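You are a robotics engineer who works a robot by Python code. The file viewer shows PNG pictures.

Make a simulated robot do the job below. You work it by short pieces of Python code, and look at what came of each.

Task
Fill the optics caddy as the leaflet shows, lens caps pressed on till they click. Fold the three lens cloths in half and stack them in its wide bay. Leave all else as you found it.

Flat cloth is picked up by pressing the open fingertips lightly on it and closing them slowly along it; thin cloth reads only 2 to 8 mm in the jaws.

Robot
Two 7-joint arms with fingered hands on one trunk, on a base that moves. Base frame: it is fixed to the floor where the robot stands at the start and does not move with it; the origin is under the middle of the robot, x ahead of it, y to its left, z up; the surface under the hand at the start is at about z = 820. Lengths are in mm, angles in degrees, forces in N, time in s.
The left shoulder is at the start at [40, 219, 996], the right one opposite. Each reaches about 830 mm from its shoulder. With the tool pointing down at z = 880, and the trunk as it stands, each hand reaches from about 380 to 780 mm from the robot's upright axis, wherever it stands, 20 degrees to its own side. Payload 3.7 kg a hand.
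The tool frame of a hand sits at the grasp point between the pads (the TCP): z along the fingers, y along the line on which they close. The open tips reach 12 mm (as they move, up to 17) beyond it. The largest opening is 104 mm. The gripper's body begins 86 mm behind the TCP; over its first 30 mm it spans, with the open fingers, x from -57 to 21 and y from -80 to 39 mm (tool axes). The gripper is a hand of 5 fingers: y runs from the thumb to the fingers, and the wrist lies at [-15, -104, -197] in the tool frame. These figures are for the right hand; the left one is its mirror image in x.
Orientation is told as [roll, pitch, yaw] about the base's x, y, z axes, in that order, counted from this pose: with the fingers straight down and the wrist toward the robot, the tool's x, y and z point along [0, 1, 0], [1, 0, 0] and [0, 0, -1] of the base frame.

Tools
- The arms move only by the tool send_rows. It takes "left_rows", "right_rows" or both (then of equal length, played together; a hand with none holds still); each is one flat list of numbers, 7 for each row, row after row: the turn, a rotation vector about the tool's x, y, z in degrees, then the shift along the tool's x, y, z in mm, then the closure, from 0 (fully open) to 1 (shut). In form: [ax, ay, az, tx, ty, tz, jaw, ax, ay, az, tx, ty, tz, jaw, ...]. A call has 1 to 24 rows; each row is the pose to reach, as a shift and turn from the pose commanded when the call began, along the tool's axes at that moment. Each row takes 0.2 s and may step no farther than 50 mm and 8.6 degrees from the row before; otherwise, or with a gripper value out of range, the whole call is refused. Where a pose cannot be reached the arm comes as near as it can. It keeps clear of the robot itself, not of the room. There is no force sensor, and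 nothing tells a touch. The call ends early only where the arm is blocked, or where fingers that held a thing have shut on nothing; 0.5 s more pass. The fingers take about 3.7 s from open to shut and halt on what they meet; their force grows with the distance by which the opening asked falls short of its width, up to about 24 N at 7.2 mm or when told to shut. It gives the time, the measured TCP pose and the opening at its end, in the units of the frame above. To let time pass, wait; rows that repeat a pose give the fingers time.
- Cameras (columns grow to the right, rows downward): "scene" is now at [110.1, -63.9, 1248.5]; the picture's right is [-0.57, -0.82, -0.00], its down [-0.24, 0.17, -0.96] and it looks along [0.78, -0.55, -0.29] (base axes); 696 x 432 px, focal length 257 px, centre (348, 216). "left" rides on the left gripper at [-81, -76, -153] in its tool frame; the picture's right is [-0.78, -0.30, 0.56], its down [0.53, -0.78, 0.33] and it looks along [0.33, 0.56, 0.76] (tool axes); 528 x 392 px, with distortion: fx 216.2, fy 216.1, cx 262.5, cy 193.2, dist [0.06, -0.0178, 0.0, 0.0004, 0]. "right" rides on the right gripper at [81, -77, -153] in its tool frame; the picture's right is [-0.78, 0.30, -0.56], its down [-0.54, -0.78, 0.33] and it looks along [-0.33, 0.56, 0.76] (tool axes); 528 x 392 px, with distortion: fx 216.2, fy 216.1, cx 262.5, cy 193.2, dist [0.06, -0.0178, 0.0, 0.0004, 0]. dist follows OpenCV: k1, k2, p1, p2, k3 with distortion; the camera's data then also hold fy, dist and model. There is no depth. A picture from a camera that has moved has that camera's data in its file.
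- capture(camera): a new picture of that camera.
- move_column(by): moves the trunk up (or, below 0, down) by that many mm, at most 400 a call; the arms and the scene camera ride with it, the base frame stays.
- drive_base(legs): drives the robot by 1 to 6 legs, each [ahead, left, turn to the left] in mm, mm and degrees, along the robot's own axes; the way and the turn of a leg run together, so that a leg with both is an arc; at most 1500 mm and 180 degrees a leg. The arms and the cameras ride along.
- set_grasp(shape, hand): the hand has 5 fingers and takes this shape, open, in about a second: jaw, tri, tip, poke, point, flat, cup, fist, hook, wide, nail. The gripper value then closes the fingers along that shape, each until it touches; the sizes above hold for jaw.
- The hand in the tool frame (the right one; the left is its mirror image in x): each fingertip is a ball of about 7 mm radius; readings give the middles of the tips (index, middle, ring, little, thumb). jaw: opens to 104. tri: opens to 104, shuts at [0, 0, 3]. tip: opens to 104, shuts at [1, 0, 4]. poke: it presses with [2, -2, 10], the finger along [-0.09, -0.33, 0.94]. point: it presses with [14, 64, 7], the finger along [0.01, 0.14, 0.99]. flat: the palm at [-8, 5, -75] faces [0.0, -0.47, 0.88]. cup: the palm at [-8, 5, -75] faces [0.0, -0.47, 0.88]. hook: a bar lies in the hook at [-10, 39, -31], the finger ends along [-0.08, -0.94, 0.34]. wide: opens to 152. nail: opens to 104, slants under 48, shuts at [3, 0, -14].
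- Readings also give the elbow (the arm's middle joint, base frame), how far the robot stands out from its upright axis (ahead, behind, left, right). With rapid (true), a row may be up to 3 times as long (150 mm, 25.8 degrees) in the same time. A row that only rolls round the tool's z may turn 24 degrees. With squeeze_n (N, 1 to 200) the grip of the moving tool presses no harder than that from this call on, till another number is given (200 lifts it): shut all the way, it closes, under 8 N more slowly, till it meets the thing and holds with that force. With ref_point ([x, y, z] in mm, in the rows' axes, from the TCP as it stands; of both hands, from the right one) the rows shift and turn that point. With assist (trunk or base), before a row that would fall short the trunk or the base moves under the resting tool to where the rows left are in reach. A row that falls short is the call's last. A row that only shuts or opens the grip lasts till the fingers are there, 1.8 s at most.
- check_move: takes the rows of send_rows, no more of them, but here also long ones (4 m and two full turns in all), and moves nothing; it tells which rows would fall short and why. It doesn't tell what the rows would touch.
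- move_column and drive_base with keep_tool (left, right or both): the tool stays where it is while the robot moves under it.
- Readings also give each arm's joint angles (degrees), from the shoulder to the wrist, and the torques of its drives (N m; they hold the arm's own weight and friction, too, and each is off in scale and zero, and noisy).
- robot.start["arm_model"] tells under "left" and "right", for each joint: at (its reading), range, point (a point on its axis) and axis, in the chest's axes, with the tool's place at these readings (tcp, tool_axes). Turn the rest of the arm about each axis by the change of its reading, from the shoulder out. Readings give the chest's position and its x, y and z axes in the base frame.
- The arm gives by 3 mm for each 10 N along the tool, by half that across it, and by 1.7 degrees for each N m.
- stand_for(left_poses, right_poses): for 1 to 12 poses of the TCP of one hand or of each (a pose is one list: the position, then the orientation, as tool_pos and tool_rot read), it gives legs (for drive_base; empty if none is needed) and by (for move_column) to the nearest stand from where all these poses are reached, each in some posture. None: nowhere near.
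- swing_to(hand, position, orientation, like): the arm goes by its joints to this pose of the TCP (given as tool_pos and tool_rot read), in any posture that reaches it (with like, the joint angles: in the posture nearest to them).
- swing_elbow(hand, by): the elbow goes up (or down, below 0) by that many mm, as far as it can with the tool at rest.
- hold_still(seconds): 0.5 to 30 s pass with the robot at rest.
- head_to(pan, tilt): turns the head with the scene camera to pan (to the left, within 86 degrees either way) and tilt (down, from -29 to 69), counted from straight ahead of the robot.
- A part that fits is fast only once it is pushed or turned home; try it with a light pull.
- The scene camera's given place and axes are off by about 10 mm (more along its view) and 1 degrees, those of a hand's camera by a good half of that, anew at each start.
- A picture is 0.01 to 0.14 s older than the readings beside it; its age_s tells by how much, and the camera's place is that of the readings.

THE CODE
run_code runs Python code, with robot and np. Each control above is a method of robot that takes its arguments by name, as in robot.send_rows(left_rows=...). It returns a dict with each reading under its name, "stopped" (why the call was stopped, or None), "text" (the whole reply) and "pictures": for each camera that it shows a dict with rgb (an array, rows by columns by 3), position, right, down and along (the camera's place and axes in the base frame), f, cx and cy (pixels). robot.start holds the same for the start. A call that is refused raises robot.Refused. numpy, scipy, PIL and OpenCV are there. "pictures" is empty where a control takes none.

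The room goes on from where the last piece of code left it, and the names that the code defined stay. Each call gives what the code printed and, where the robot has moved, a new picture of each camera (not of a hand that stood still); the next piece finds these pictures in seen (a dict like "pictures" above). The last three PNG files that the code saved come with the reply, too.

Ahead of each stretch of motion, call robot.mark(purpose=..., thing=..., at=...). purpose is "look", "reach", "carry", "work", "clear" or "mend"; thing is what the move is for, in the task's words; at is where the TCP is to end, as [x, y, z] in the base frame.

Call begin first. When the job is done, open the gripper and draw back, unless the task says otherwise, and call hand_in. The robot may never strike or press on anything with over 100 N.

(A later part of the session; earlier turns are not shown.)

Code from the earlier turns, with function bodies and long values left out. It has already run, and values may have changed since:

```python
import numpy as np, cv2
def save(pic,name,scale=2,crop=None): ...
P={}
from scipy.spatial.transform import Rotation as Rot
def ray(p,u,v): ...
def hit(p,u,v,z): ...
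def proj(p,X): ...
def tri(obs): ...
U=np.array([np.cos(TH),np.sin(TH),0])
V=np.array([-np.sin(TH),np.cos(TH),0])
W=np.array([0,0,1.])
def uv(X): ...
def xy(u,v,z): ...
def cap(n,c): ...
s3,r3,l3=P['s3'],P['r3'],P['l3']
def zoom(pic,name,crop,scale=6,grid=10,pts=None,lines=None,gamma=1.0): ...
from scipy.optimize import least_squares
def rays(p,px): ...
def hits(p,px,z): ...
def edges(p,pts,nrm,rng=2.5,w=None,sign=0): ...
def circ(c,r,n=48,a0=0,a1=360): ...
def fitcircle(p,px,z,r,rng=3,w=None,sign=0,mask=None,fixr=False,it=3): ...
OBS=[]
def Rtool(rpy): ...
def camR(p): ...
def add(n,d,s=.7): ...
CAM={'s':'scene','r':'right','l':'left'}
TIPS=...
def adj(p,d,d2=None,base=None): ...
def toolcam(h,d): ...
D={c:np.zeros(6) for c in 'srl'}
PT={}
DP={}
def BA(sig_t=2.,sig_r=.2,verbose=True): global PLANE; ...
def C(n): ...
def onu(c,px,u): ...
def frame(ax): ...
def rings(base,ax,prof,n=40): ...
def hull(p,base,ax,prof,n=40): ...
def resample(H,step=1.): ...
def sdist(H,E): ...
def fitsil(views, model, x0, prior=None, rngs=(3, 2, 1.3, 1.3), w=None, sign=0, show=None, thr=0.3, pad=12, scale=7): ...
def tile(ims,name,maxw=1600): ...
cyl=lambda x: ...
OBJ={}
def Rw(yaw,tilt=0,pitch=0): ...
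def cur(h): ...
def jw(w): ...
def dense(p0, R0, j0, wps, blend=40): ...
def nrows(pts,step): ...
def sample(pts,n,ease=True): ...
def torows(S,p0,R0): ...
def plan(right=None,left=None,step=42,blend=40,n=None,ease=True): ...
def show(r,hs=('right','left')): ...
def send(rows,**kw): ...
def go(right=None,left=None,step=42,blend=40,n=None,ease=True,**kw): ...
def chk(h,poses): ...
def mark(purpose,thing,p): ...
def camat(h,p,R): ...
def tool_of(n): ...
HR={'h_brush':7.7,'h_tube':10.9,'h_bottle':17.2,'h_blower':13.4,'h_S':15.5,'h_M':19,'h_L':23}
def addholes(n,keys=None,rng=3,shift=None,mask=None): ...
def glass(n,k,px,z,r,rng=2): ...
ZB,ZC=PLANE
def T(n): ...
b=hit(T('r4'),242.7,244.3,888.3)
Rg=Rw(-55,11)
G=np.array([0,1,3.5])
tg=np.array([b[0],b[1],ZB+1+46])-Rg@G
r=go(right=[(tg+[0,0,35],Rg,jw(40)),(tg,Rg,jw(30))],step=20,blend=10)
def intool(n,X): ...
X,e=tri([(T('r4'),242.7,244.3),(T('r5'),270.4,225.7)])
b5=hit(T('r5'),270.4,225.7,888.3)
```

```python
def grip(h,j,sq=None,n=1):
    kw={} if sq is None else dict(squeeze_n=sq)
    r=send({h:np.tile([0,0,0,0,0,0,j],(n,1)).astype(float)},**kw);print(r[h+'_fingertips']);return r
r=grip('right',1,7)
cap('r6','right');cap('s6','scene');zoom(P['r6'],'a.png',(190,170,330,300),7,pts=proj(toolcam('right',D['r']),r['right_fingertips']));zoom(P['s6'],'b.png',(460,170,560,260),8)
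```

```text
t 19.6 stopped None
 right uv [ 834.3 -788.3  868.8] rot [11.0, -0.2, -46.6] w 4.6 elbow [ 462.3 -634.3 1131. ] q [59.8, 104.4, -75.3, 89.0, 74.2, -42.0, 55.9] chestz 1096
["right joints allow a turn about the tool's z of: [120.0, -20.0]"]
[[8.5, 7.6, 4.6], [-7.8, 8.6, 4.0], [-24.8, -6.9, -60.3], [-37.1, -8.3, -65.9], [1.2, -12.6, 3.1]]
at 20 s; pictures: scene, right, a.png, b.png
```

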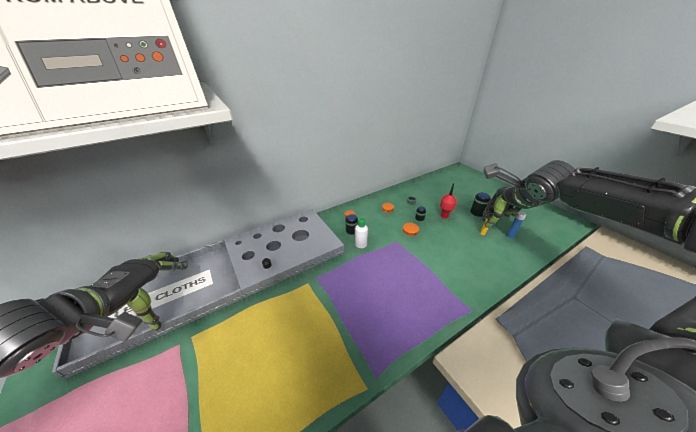

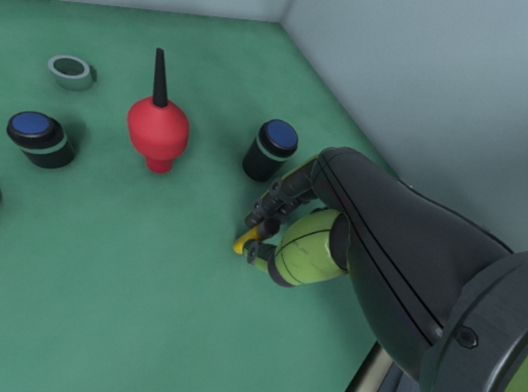

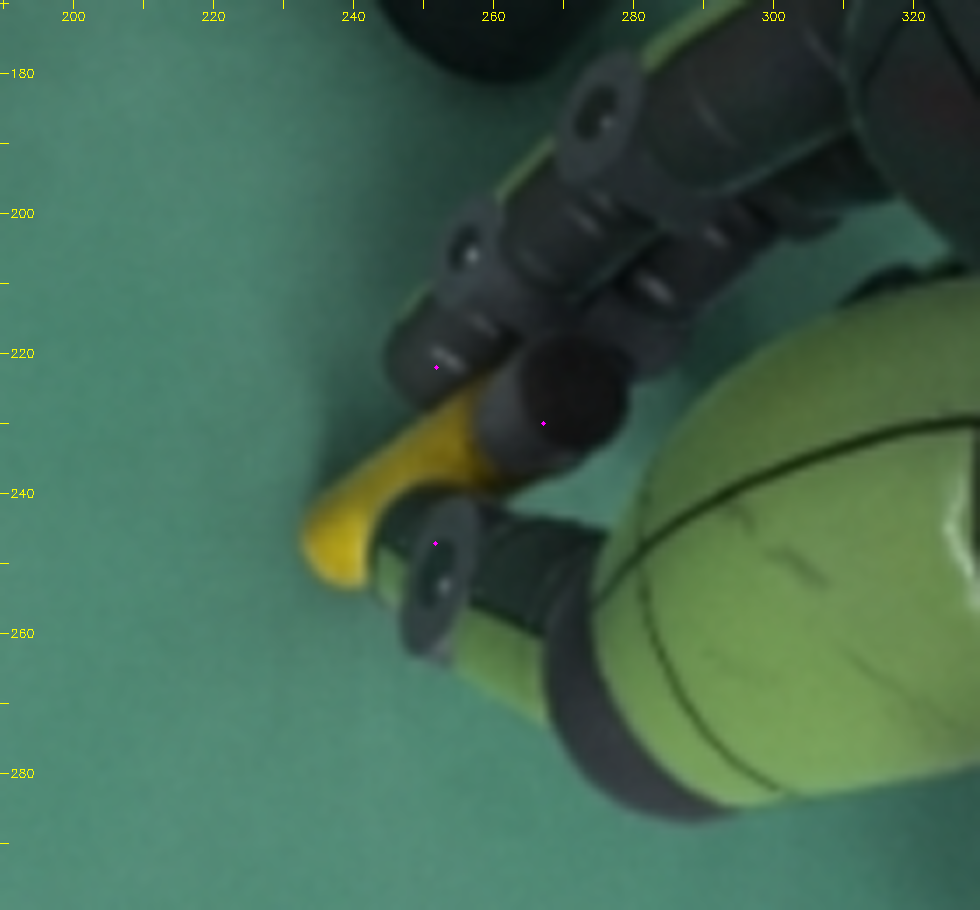

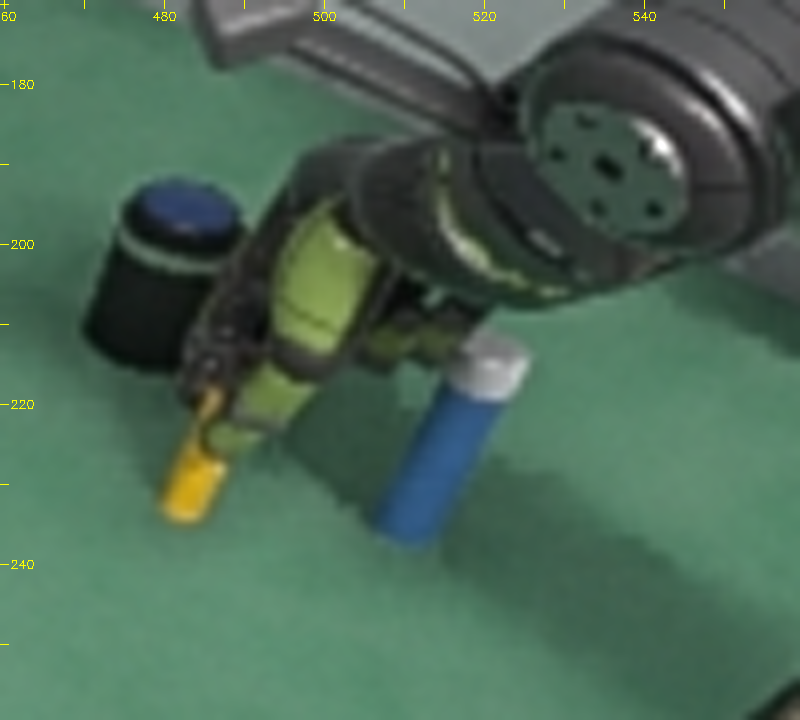

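```python
Rp=Rw(-62,11)
p0,R0_=cur('right')
hov=xy(1128,-186,910)
wps=[(p0+[0,0,60],None,None),(xy(860,-700,945),None,None),(xy(900,-450,935),Rw(-58,11),None),(xy(1020,-280,930),Rp,None),(hov,Rp,None)]
chk('right',[(w[0],w[1] if w[1] is not None else R0_) for w in wps]+[(xy(1146,-183,875),Rp)])
print(len(plan(right=wps)['right']))
```

```text
every row is in reach
right fingertips at the last pose, as now bent (base frame): [[1171.0, -12.0, 874.0], [1158.0, -22.0, 870.0], [1125.0, -27.0, 930.0], [1115.0, -34.0, 934.0], [1152.0, 0.0, 873.0]]
21
at 20 s; pictures: scene
```

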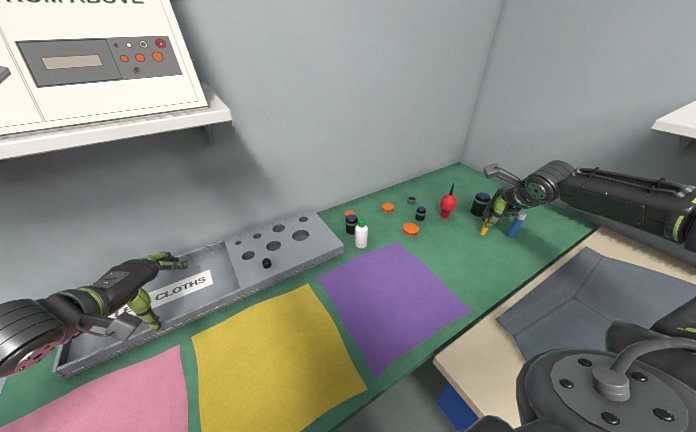

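```python
mark('carry','yellow brush',xy(1146,-183,878))
r=go(right=wps,blend=50)
print(r['right_fingertips'])
NP=6
def snap(cams='srl'):
    global NP
    NP+=1
    for c in cams: cap(c+str(NP),CAM[c])
    print('pictures',NP);return [c+str(NP) for c in cams]
snap();zoom(P['r7'],'a.png',(170,170,330,330),6);zoom(P['l7'],'b.png',(220,30,400,170),6);save(P['s7'],'c.png',2)
```

```text
t 25.0 stopped None
 right uv [1125.9 -185.6  910.7] rot [11.0, 0.0, -53.0] w 4.3 elbow [ 830.3 -337.3 1108. ] q [92.4, 6.0, -93.1, 58.0, 55.5, -94.6, 115.8] chestz 1096
["right joints allow a turn about the tool's z of: [30.0, -160.0]"]
[[9.5, 6.8, 4.4], [-9.9, 8.3, 4.0], [-25.0, -3.1, -64.3], [-36.1, -5.9, -69.6], [0.2, -12.7, 4.0]]
pictures 7
at 25 s; pictures: scene, right, a.png, b.png, c.png
```

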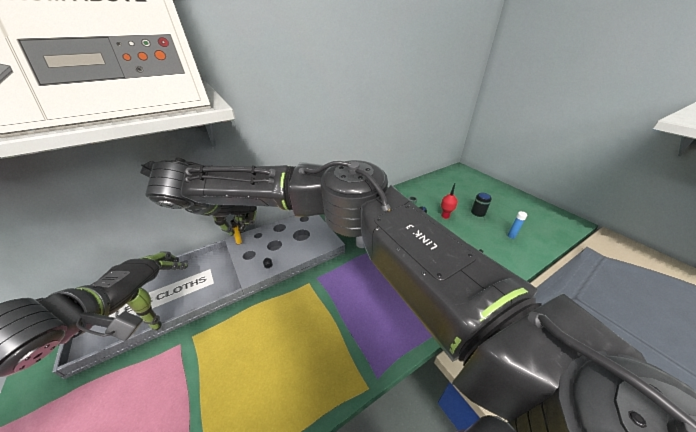

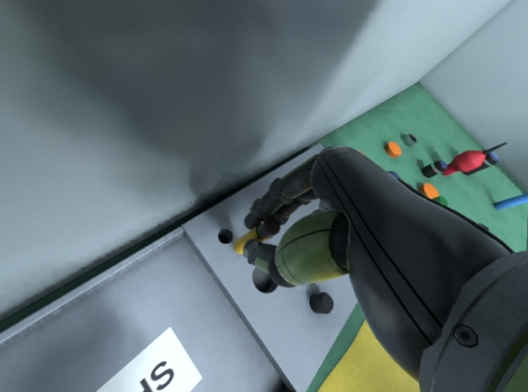

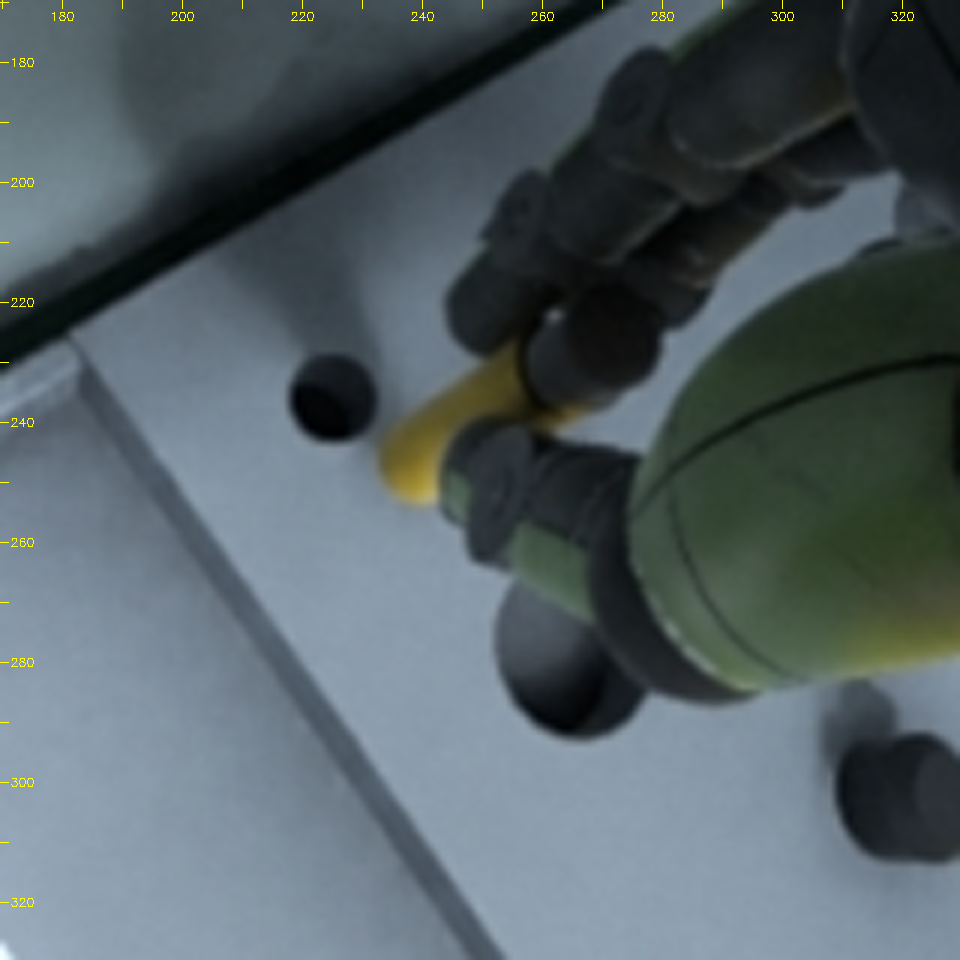

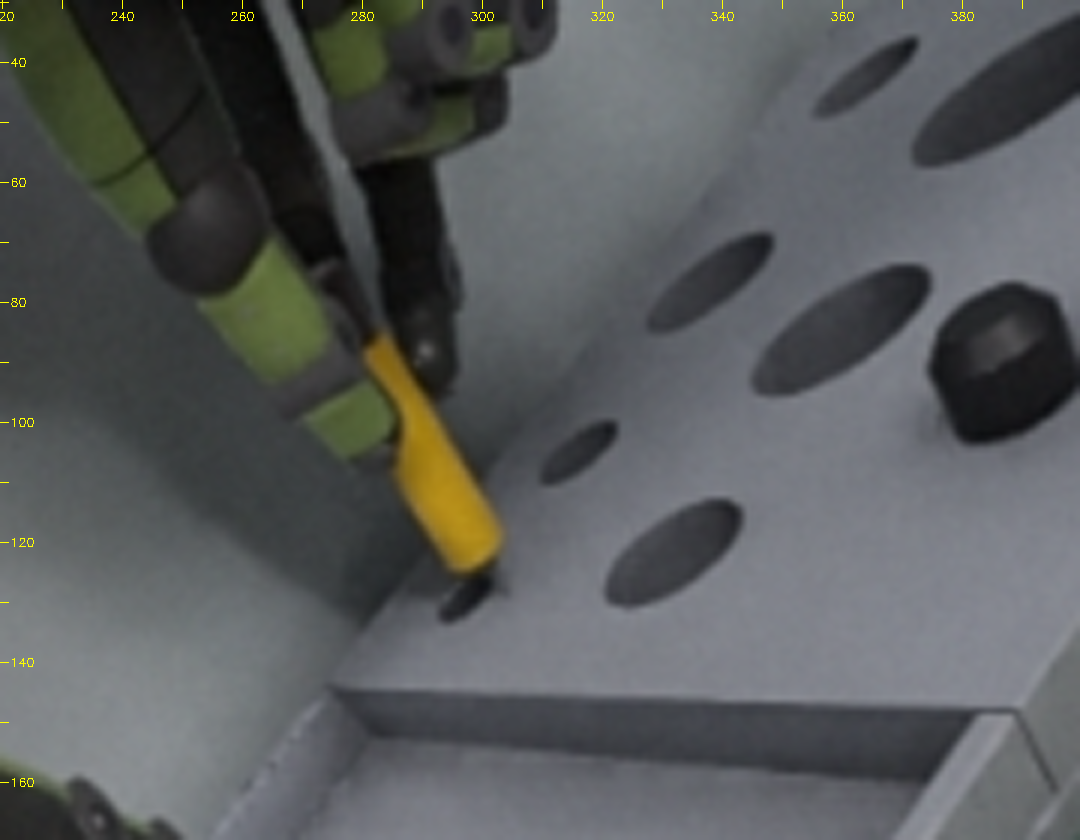

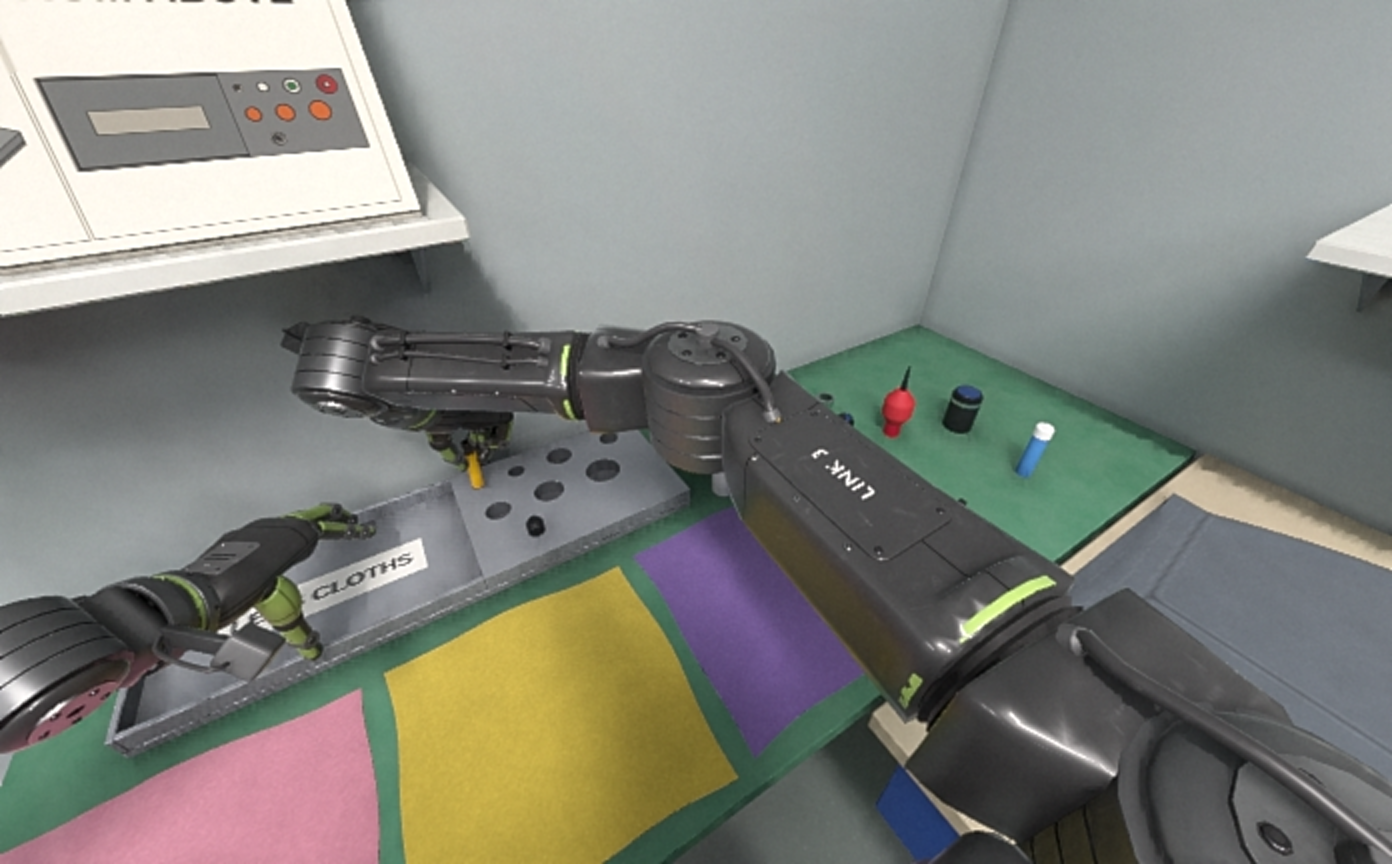

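```python
addholes('l7',['h_tube','h_bottle','h_blower','h_S','h_M','h_L']);addholes('s7',['h_tube','h_bottle','h_S','h_M','h_L'])
c=C('r7');print(proj(c,PT['h_brush']),proj(c,PT['h_S']),proj(c,PT['lab1']),proj(c,PT['lab2']),proj(c,PT['h_FL']))
addholes('r7',['h_brush']);addholes('r7',['h_S'],mask=lambda q:(q[:,1]>272)&((q[:,0]<262)|(q[:,1]>287)))
zoom(P['r7'],'a.png',(150,270,340,392),6);zoom(P['r7'],'b.png',(370,120,528,230),8)
```

```text
l7 h_tube [ 0.1 -1.9] d 22.1 res 0.17 n 48 
l7 h_bottle [ 0.  -1.8] d 34.5 res 0.20 n 48 
l7 h_blower [ 0. -2.] d 26.7 res 0.22 n 48 
l7 h_S [ 0.1 -2.2] d 31.1 res 0.13 n 48 
l7 h_M [ 0.1 -2.3] d 38.3 res 0.16 n 48 
l7 h_L [ 0.  -2.3] d 46.3 res 0.18 n 48 
s7 h_tube [-0.2  0. ] d 21.0 res 0.28 n 48 
s7 h_bottle [-0.2 -0. ] d 34.0 res 0.25 n 48 
s7 h_S [-0.2  0.2] d 30.3 res 0.17 n 48 
s7 h_M [-0.2  0.1] d 37.4 res 0.25 n 48 
s7 h_L [-0.2  0.1] d 45.5 res 0.19 n 48 
[224.  236.2] [264.6 276.8] [167.6 324.7] [200.2 377.1] [299.9 400.8]
r7 h_brush [ 1.2 -0.4] d 16.0 res 0.05 n 48 
r7 h_S [ 1.2 -0.7] d 31.7 res 0.07 n 21
at 25 s; pictures: a.png, b.png
```

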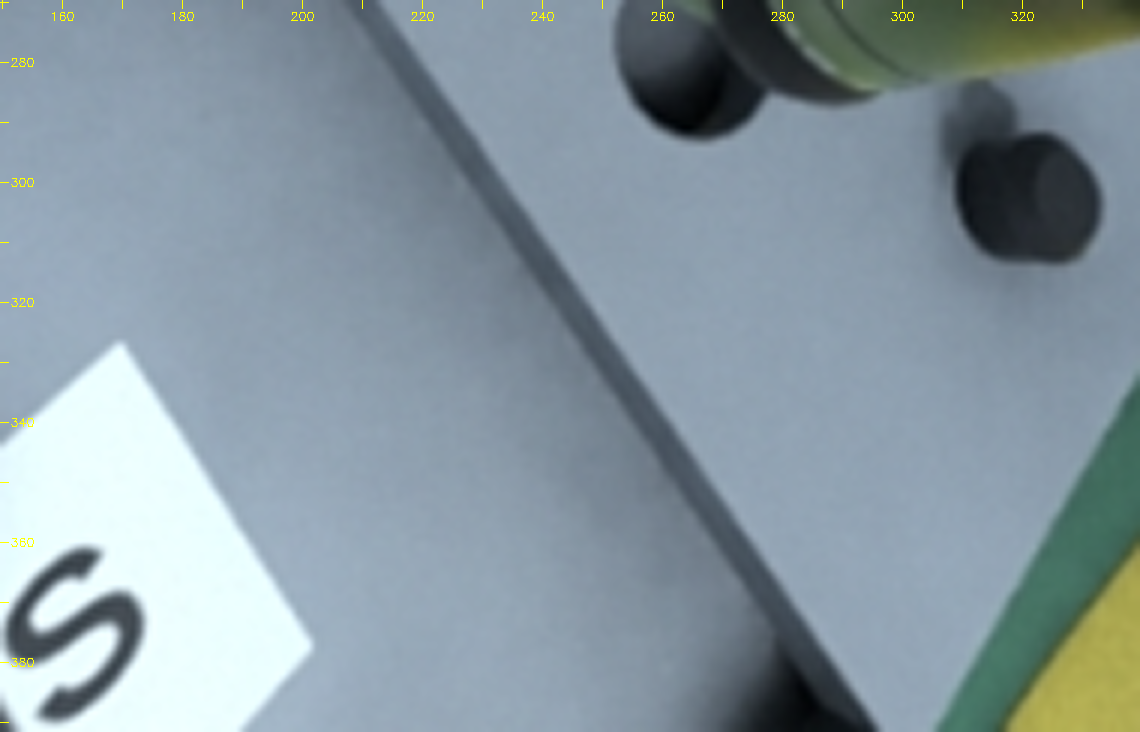

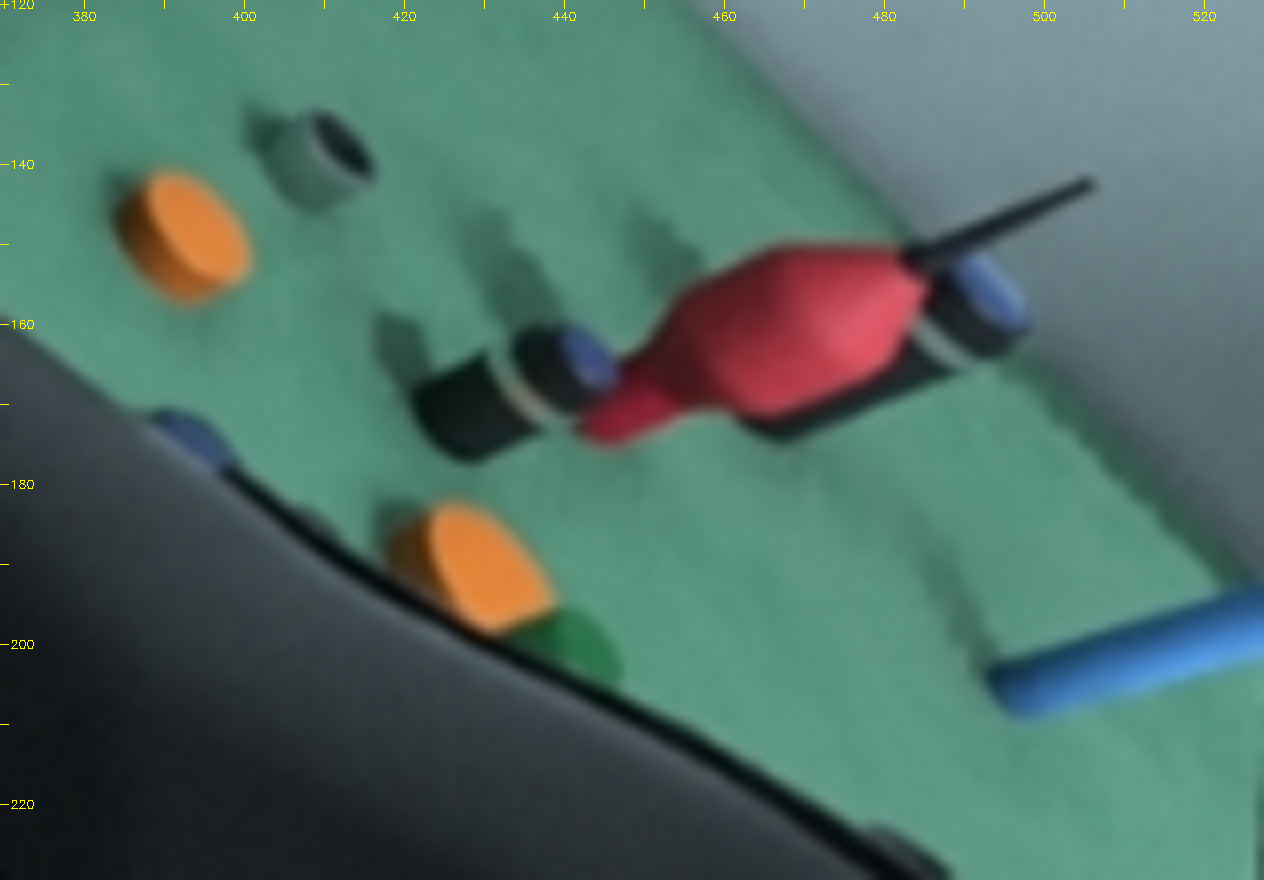

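```python
add('r7',dict(lab1=(169.7,326.2),lab2=(202.2,377.3),capM=(394.4,147.8),ring=(412.2,138),lensS=(443,164.1),lensL=(493.7,156.3),blower=(506,142.4),capL=(430.8,190.6),wc=(418.5,82)),.6)
add('r5',dict(ring=(68.3,66.2),blower=(159.7,49),brush=(270.4,225.7)),.5);glass('r5','lensS',(30.3,122.5),857.3,9.3);glass('r5','lensL',(281.8,133.5),883,17)
BA(verbose=False);ZB,ZC=PLANE
for n in ('r3','r4','r5','r7','l4','l7','s7'): print(n,np.round(DP[n],2).tolist())
for k in HR: print(k,uv(PT[k]))
def held(prof):
    return lambda x:(x[:3],W+np.tan(np.radians(x[3]))*U+np.tan(np.radians(x[4]))*V,prof(x))
def box(*B):
    return lambda c,q,x:np.any([(q[:,0]>b[0])&(q[:,0]<b[2])&(q[:,1]>b[1])&(q[:,1]<b[3]) for b in B],0)
p7,R7=tool_of('r7');b0=p7+R7@[0,0,3.5]-[-2,0,46]
x,res,_=fitsil([(C('r7'),box((225,230,242,260),(240,225,253,240))),(C('l7'),box((284,108,310,130),(292,96,310,110))),(C('s7'),box((230,233,250,250)))],held(lambda x:[(x[5],0),(x[5],54)]),[*b0,0,0,6.7],prior=[20,20,20,20,20,2],w=[.5,.5,-1],sign=-1,show='a.png',scale=9)
print(uv(x[:3]),x[3:],res,'hole',uv(PT['h_brush']))
```

```text
r5 lensS [ 30.4 122.5] d 18.4 res 0.07
r5 lensL [282.2 133. ] d 34.2 res 0.12
cost 36.157106429526294 300
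s [ 0.47 -0.13  0.52 10.32 -1.32 -2.89] [0.15 0.14 0.11 2.01 2.   1.48]
r [-0.18 -0.19 -0.38  2.61 -0.22  3.97] [0.17 0.17 0.16 0.7  0.71 1.46]
l [-0.27 -0.38 -0.42  1.03  2.3  -4.95] [0.19 0.2  0.16 1.   0.94 1.69]
planes [819.71 850.29] [1.84 1.55] stand [-2.   -0.79  0.1 ]
r3 [-0.1, 0.04, 0.12, -1.4, -1.08, 0.98]
r4 [0.21, 0.14, -0.05, 0.11, -0.07, -0.74]
r5 [0.07, -0.01, -0.11, -0.25, 0.34, -1.42]
r7 [-0.15, -0.06, 0.0, -0.37, 0.8, -0.02]
l4 [0.1, 0.08, 0.09, -0.51, 0.66, -0.06]
l7 [0.07, 0.02, 0.01, -0.21, 1.02, -0.54]
s7 [-0.01, 0.0, -0.02, 0.12, -0.2, -0.01]
h_brush [1145.7 -183.4  850.3]
h_tube [1145.4 -233.4  850.3]
h_bottle [1144.7 -293.6  850.3]
h_blower [1144.1 -368.8  850.3]
h_S [1085.7 -192.8  850.3]
h_M [1084.9 -257.8  850.3]
h_L [1084.1 -333.1  850.3]
[1128.  -182.4  865.6] [-1.5 -3.9  6.5] 0.11415844430705202 hole [1145.7 -183.4  850.3]
at 25 s; pictures: a.png
```

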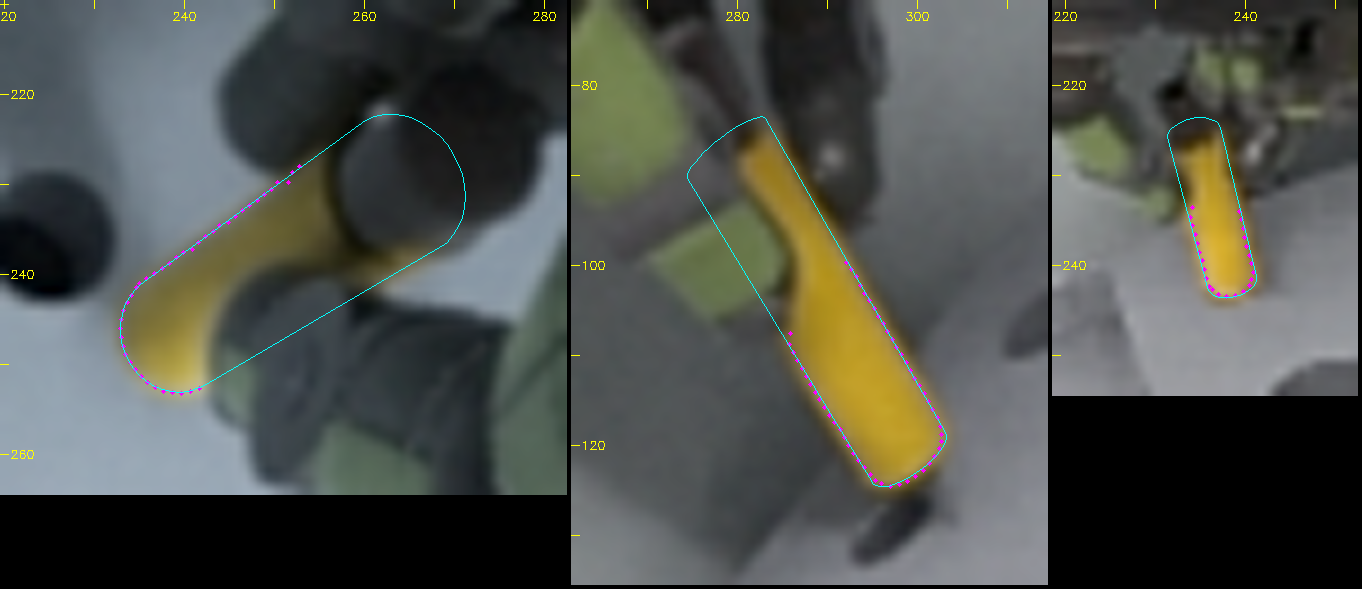

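```python
def onsphere(c,px,cen,rad):
    o,d=ray(c,*px);b=(o-cen)@d;t=-b-np.sqrt(b*b-((o-cen)@(o-cen)-rad*rad));return o+t*d
tp=onsphere(C('r7'),(272.5,225.8),x[:3],69);ax=(tp-x[:3])/69;print('axis by top',np.degrees(uv(ax)[:2]))
def axis_of(x): a=W+np.tan(np.radians(x[3]))*U+np.tan(np.radians(x[4]))*V;return a/np.linalg.norm(a)
def align(b,ax,target,frac=1.):
    p,R=cur('right');rv=np.cross(ax,W);Q=Rot.from_rotvec(rv*frac).as_matrix()
    return np.array(target)+Q@(p-b),Q@R
ax=(ax+axis_of(x))/2
pn,Rn=align(x[:3],ax,PT['h_brush']+[0,0,3.5])
print(uv(pn),'cam',uv(pn+Rn@[86,-85,-164]),'pip',uv(pn+Rn@[9,32,-35]),uv(pn+Rn@[12,33,-62]))
r=go(right=[(pn,Rn,None)],step=8)
print(r['right_fingertips'])
snap();tile([zoom(P['r8'],None,(210,200,300,280),8),zoom(P['l8'],None,(260,80,340,150),9)],'a.png')
```

```text
axis by top [-2.  -2.4]
[1145.  -184.1  899.1] cam [1156.4  -74.4 1070.4] pip [1163.3 -209.1  936. ] [1162.6 -209.6  963.2]
t 26.2 stopped None
 right uv [1145.6 -184.5  898.7] rot [8.0, -1.8, -53.4] w 4.3 elbow [ 829.9 -299.  1101.2] q [91.1, -1.0, -94.3, 43.7, 54.6, -92.1, 108.9] chestz 1096
["right joints allow a turn about the tool's z of: [10.0, -140.0]"]
[[9.5, 6.8, 4.4], [-9.9, 8.3, 4.0], [-25.0, -3.1, -64.3], [-36.1, -5.9, -69.6], [0.2, -12.7, 4.0]]
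pictures 8
at 26 s; pictures: scene, right, a.png
```

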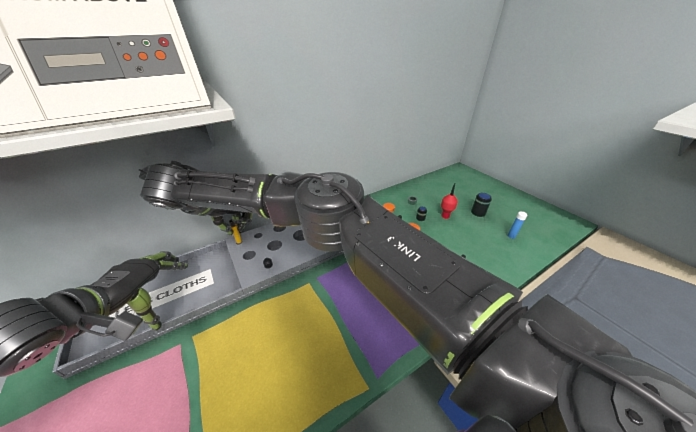

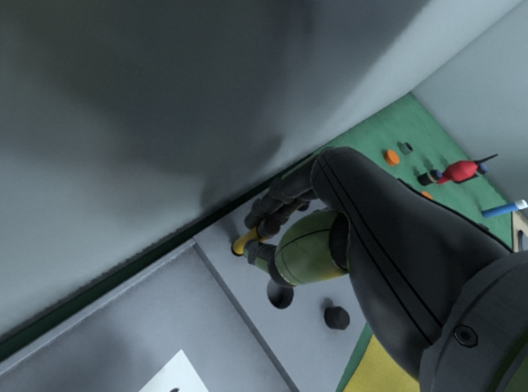

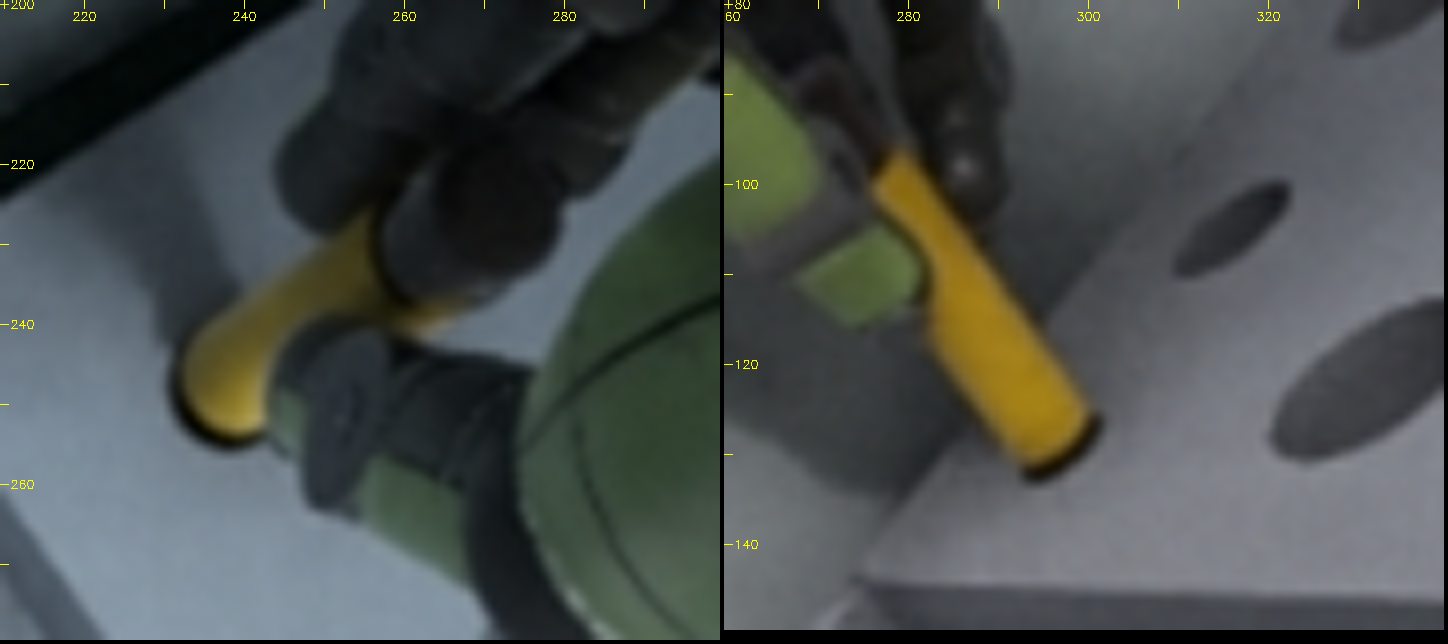

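```python
def register(n,like=None):
    o=[q for q in OBS if q[0]==n and q[1] in PT];X=np.array([PT[q[1]] for q in o]);px=np.array([q[2] for q in o]);s=np.array([q[3] for q in o])
    d0=DP[like].copy() if like else np.zeros(6);k=.5 if like else 1
    f=lambda d:np.r_[((np.atleast_2d(proj(adj(P[n],D[n[0]],d),X))-px)/s[:,None]).ravel(),(d-d0)[:3]/(.2*k),(d-d0)[3:]/(2*k)]
    sol=least_squares(f,d0,loss='soft_l1',f_scale=2);DP[n]=sol.x;print('reg',n,np.round(sol.x,2).tolist(),'rms',np.sqrt(np.mean((sol.fun[:-6].reshape(-1,2)*s[:,None])**2)).round(2))
DP['l8']=DP['l7'];DP['r8']=DP['r7'];DP['s8']=DP['s7']
addholes('l8',['h_tube','h_bottle','h_S','h_M','h_L']);register('l8','l7')
addholes('s8',['h_tube','h_bottle','h_S','h_M']);register('s8','s7')
addholes('r8',['h_S'],mask=lambda q:(q[:,1]>288))
f=fitcircle(C('r8'),proj(C('r8'),PT['h_brush']),ZC,7.9,rng=1.2,w=[0,0,1],sign=1,mask=lambda q:(q[:,0]<240)&(q[:,1]>240),fixr=True);print(f['px']-proj(C('r8'),PT['h_brush']),f['res'],f['n']);OBS.append(('r8','h_brush',f['px'],.25))
register('r8','r7')
x,res,_=fitsil([(C('r8'),box((225,230,242,260),(240,225,253,240))),(C('l8'),box((280,118,310,135),(288,104,310,120))),(C('s8'),box((230,236,250,250)))],held(lambda x:[(x[5],0),(x[5],54)]),[*(PT['h_brush']+[0,0,3]),0,0,6.7],prior=[20,20,20,20,20,2],w=[.5,.5,-1],sign=-1,show='a.png',scale=9)
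print('off',uv(x[:3]-PT['h_brush']),x[3:],res)
zoom(s3,'b.png',(350,320,410,345),20,gamma=.6)
```

```text
l8 h_tube [-0.   0.1] d 21.7 res 0.16 n 48 
l8 h_bottle [-0.1  0.1] d 34.2 res 0.15 n 48 
l8 h_S [-0.   0.1] d 30.8 res 0.11 n 48 
l8 h_M [-0.  0.] d 37.7 res 0.18 n 48 
l8 h_L [-0.1  0.1] d 45.8 res 0.15 n 48 
reg l8 [0.08, 0.02, -0.0, -0.25, 1.01, -0.51] rms 0.02
s8 h_tube [ 0.  -0.1] d 21.0 res 0.15 n 48 
s8 h_bottle [-0.7  0.7] d 28.4 res 1.16 n 40 SKIP
s8 h_S [0.  0.1] d 30.5 res 0.24 n 48 
s8 h_M [-0. -0.] d 37.4 res 0.22 n 48 
reg s8 [-0.01, 0.0, -0.02, 0.14, -0.2, -0.02] rms 0.04
r8 h_S [-0.2 -0.1] d 31.3 res 0.10 n 26 
[-0.2 -0.1] 0.05971231889455453 21
reg r8 [-0.15, -0.05, -0.01, -0.52, 0.7, 0.08] rms 0.02
off [0.2 0.3 3.1] [ 0.3 -1.8  6.7] 0.1456713097306854
at 26 s; pictures: a.png, b.png
```

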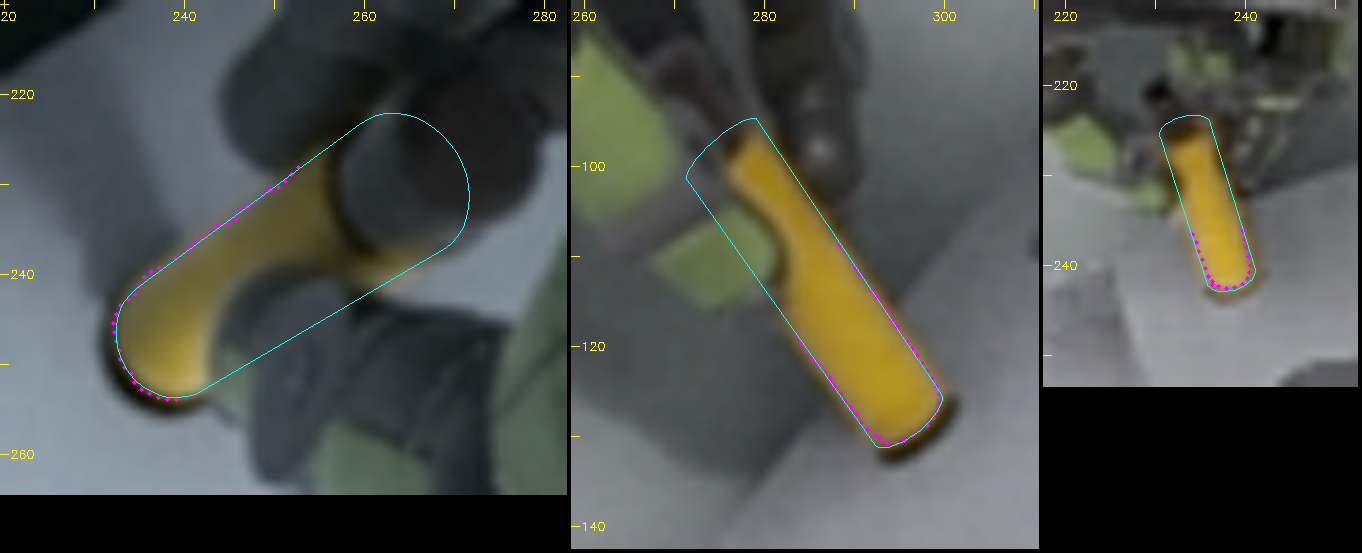

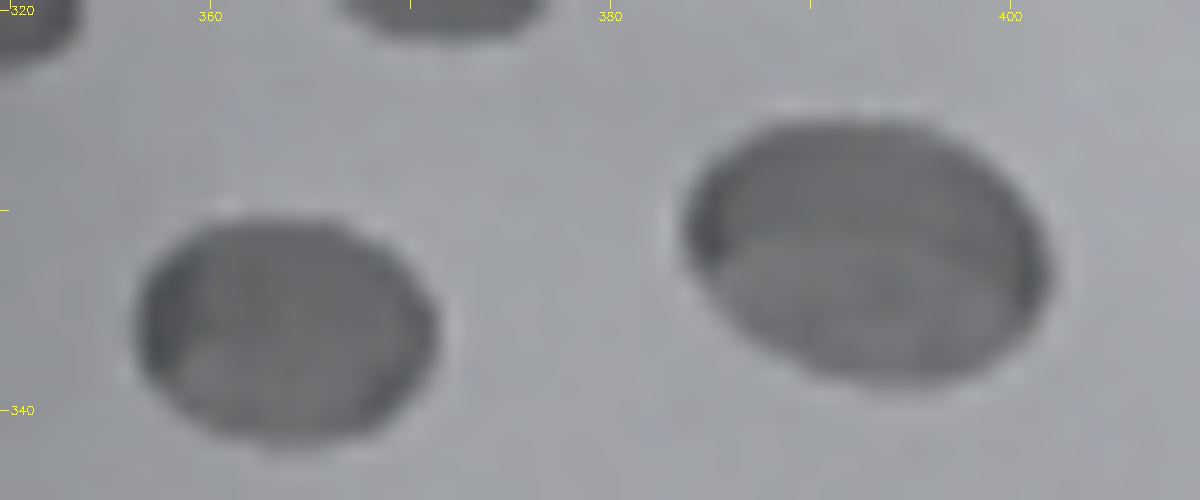

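```python
c=C('s3');far=PT['h_L']+23*U
for d in (16,18,20,22,24): print(d,proj(c,far-[0,0,d]),proj(c,far))
p,R=cur('right')
r=go(right=[(p+xy(-.2,-.2,-20),None,None)],step=5)
snap();tile([zoom(P['r9'],None,(210,200,300,280),8),zoom(P['l9'],None,(260,80,340,150),9)],'a.png')
```

```text
16 [389.6 330.1] [389.9 325.2]
18 [389.6 330.7] [389.9 325.2]
20 [389.5 331.3] [389.9 325.2]
22 [389.5 331.9] [389.9 325.2]
24 [389.5 332.5] [389.9 325.2]
t 27.9 stopped None
 right uv [1144.7 -184.1  878.8] rot [8.1, -1.8, -53.3] w 5.0 elbow [ 830.  -298.  1093.9] q [90.0, -1.1, -97.0, 43.9, 55.8, -90.0, 110.7] chestz 1095
["right joints allow a turn about the tool's z of: [10.0, -140.0]"]
pictures 9
at 28 s; pictures: scene, right, a.png
```

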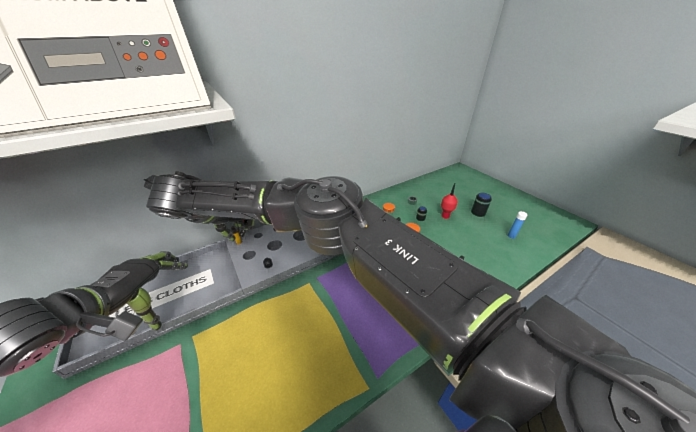

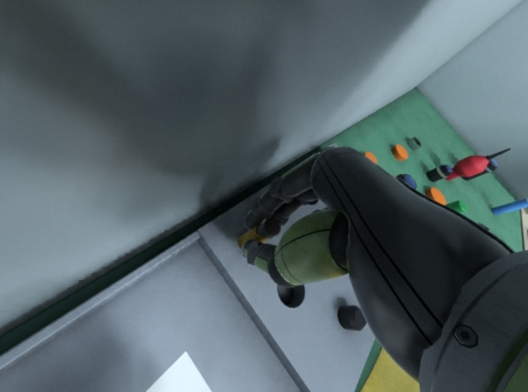

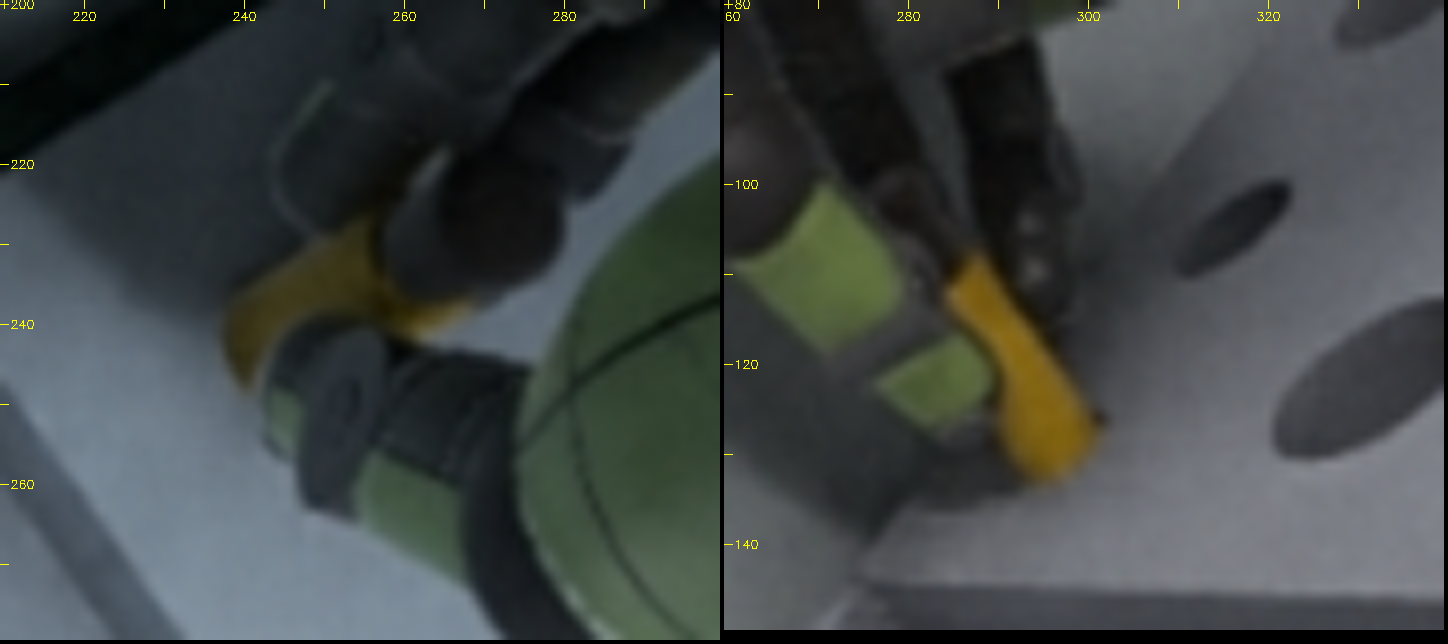

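```python
b=xy(786,-848,ZB)
x,res,i1=fitsil([(C('s4'),None),(C('s7'),None),(C('r3'),None),(C('r7'),None),(C('r8'),None)],cyl,[b[0],b[1],9.7,78],prior=[20,20,5,10],pad=6,scale=5);OBJ['tube']=x;print('tube',uv([x[0],x[1],ZB]),2*x[2],x[3],res)
b=PT['bottle']
bot=lambda x:([x[0],x[1],ZB],W,[(x[2],0),(x[2],x[3]),(8,x[3]+8)])
x,res,i2=fitsil([(C('s3'),box((440,345,500,400))),(C('s4'),box((340,228,380,260))),(C('r3'),box((180,213,210,240),(180,220,230,240)))],bot,[b[0],b[1],16,60],prior=[20,20,5,10],pad=10,scale=6);OBJ['bottle']=x;print('bottle',uv([x[0],x[1],ZB]),2*x[2],x[3],res,uv(b))
b=PT['blower']
blo=lambda x:([x[0],x[1],ZB],W,[(12,x[3]),(x[2],x[4]),(x[2],x[5]),(6,x[6])])
x,res,i3=fitsil([(C('r5'),lambda c,q,x:(q[:,1]<153)&((q[:,0]<150)|(q[:,0]>170))),(C('r4'),lambda c,q,x:(q[:,1]<184)&((q[:,0]<149)|(q[:,0]>166))),(C('s4'),box((430,195,470,208))),(C('r7'),box((452,140,482,160)))],blo,[b[0],b[1],22,24,42,58,80],prior=[20,20,5,5,10,10,10],pad=16,scale=5,w=[1,-1,0],sign=-1);OBJ['blower']=x;print('blower',uv([x[0],x[1],ZB]),2*x[2],x[3:],res,uv(b))
x,res,i4=fitsil([(C('r5'),box((130,160,190,180))),(C('r4'),box((140,189,180,200))),(C('s4'),box((430,212,470,230))),(C('s3'),box((570,354,600,370)))],lambda x:([x[0],x[1],ZB],W,[(x[2],0),(x[2],24)]),[b[0],b[1],12],pad=8,scale=5,w=[1,-1,0],sign=-1);print('foot',uv([x[0],x[1],ZB]),2*x[2],res)
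tile(i1+i2+i3+i4,'a.png')
```

```text
tube [ 786.7 -843.5  819.7] 19.721581441802364 82.0927178651201 0.18740290242030663
bottle [ 991.7 -469.6  819.7] 32.41697317332655 58.35611916036771 0.11251900298653728 [ 991.9 -469.1  905. ]
blower [ 950.8 -758.7  819.7] 43.34921605820219 [23.4 40.1 62.4 83. ] 0.16306154313052826 [ 951.  -758.5  939.3]
foot [ 951.  -759.1  819.7] 23.96532267535542 0.09390504286944554
at 28 s; pictures: a.png
```

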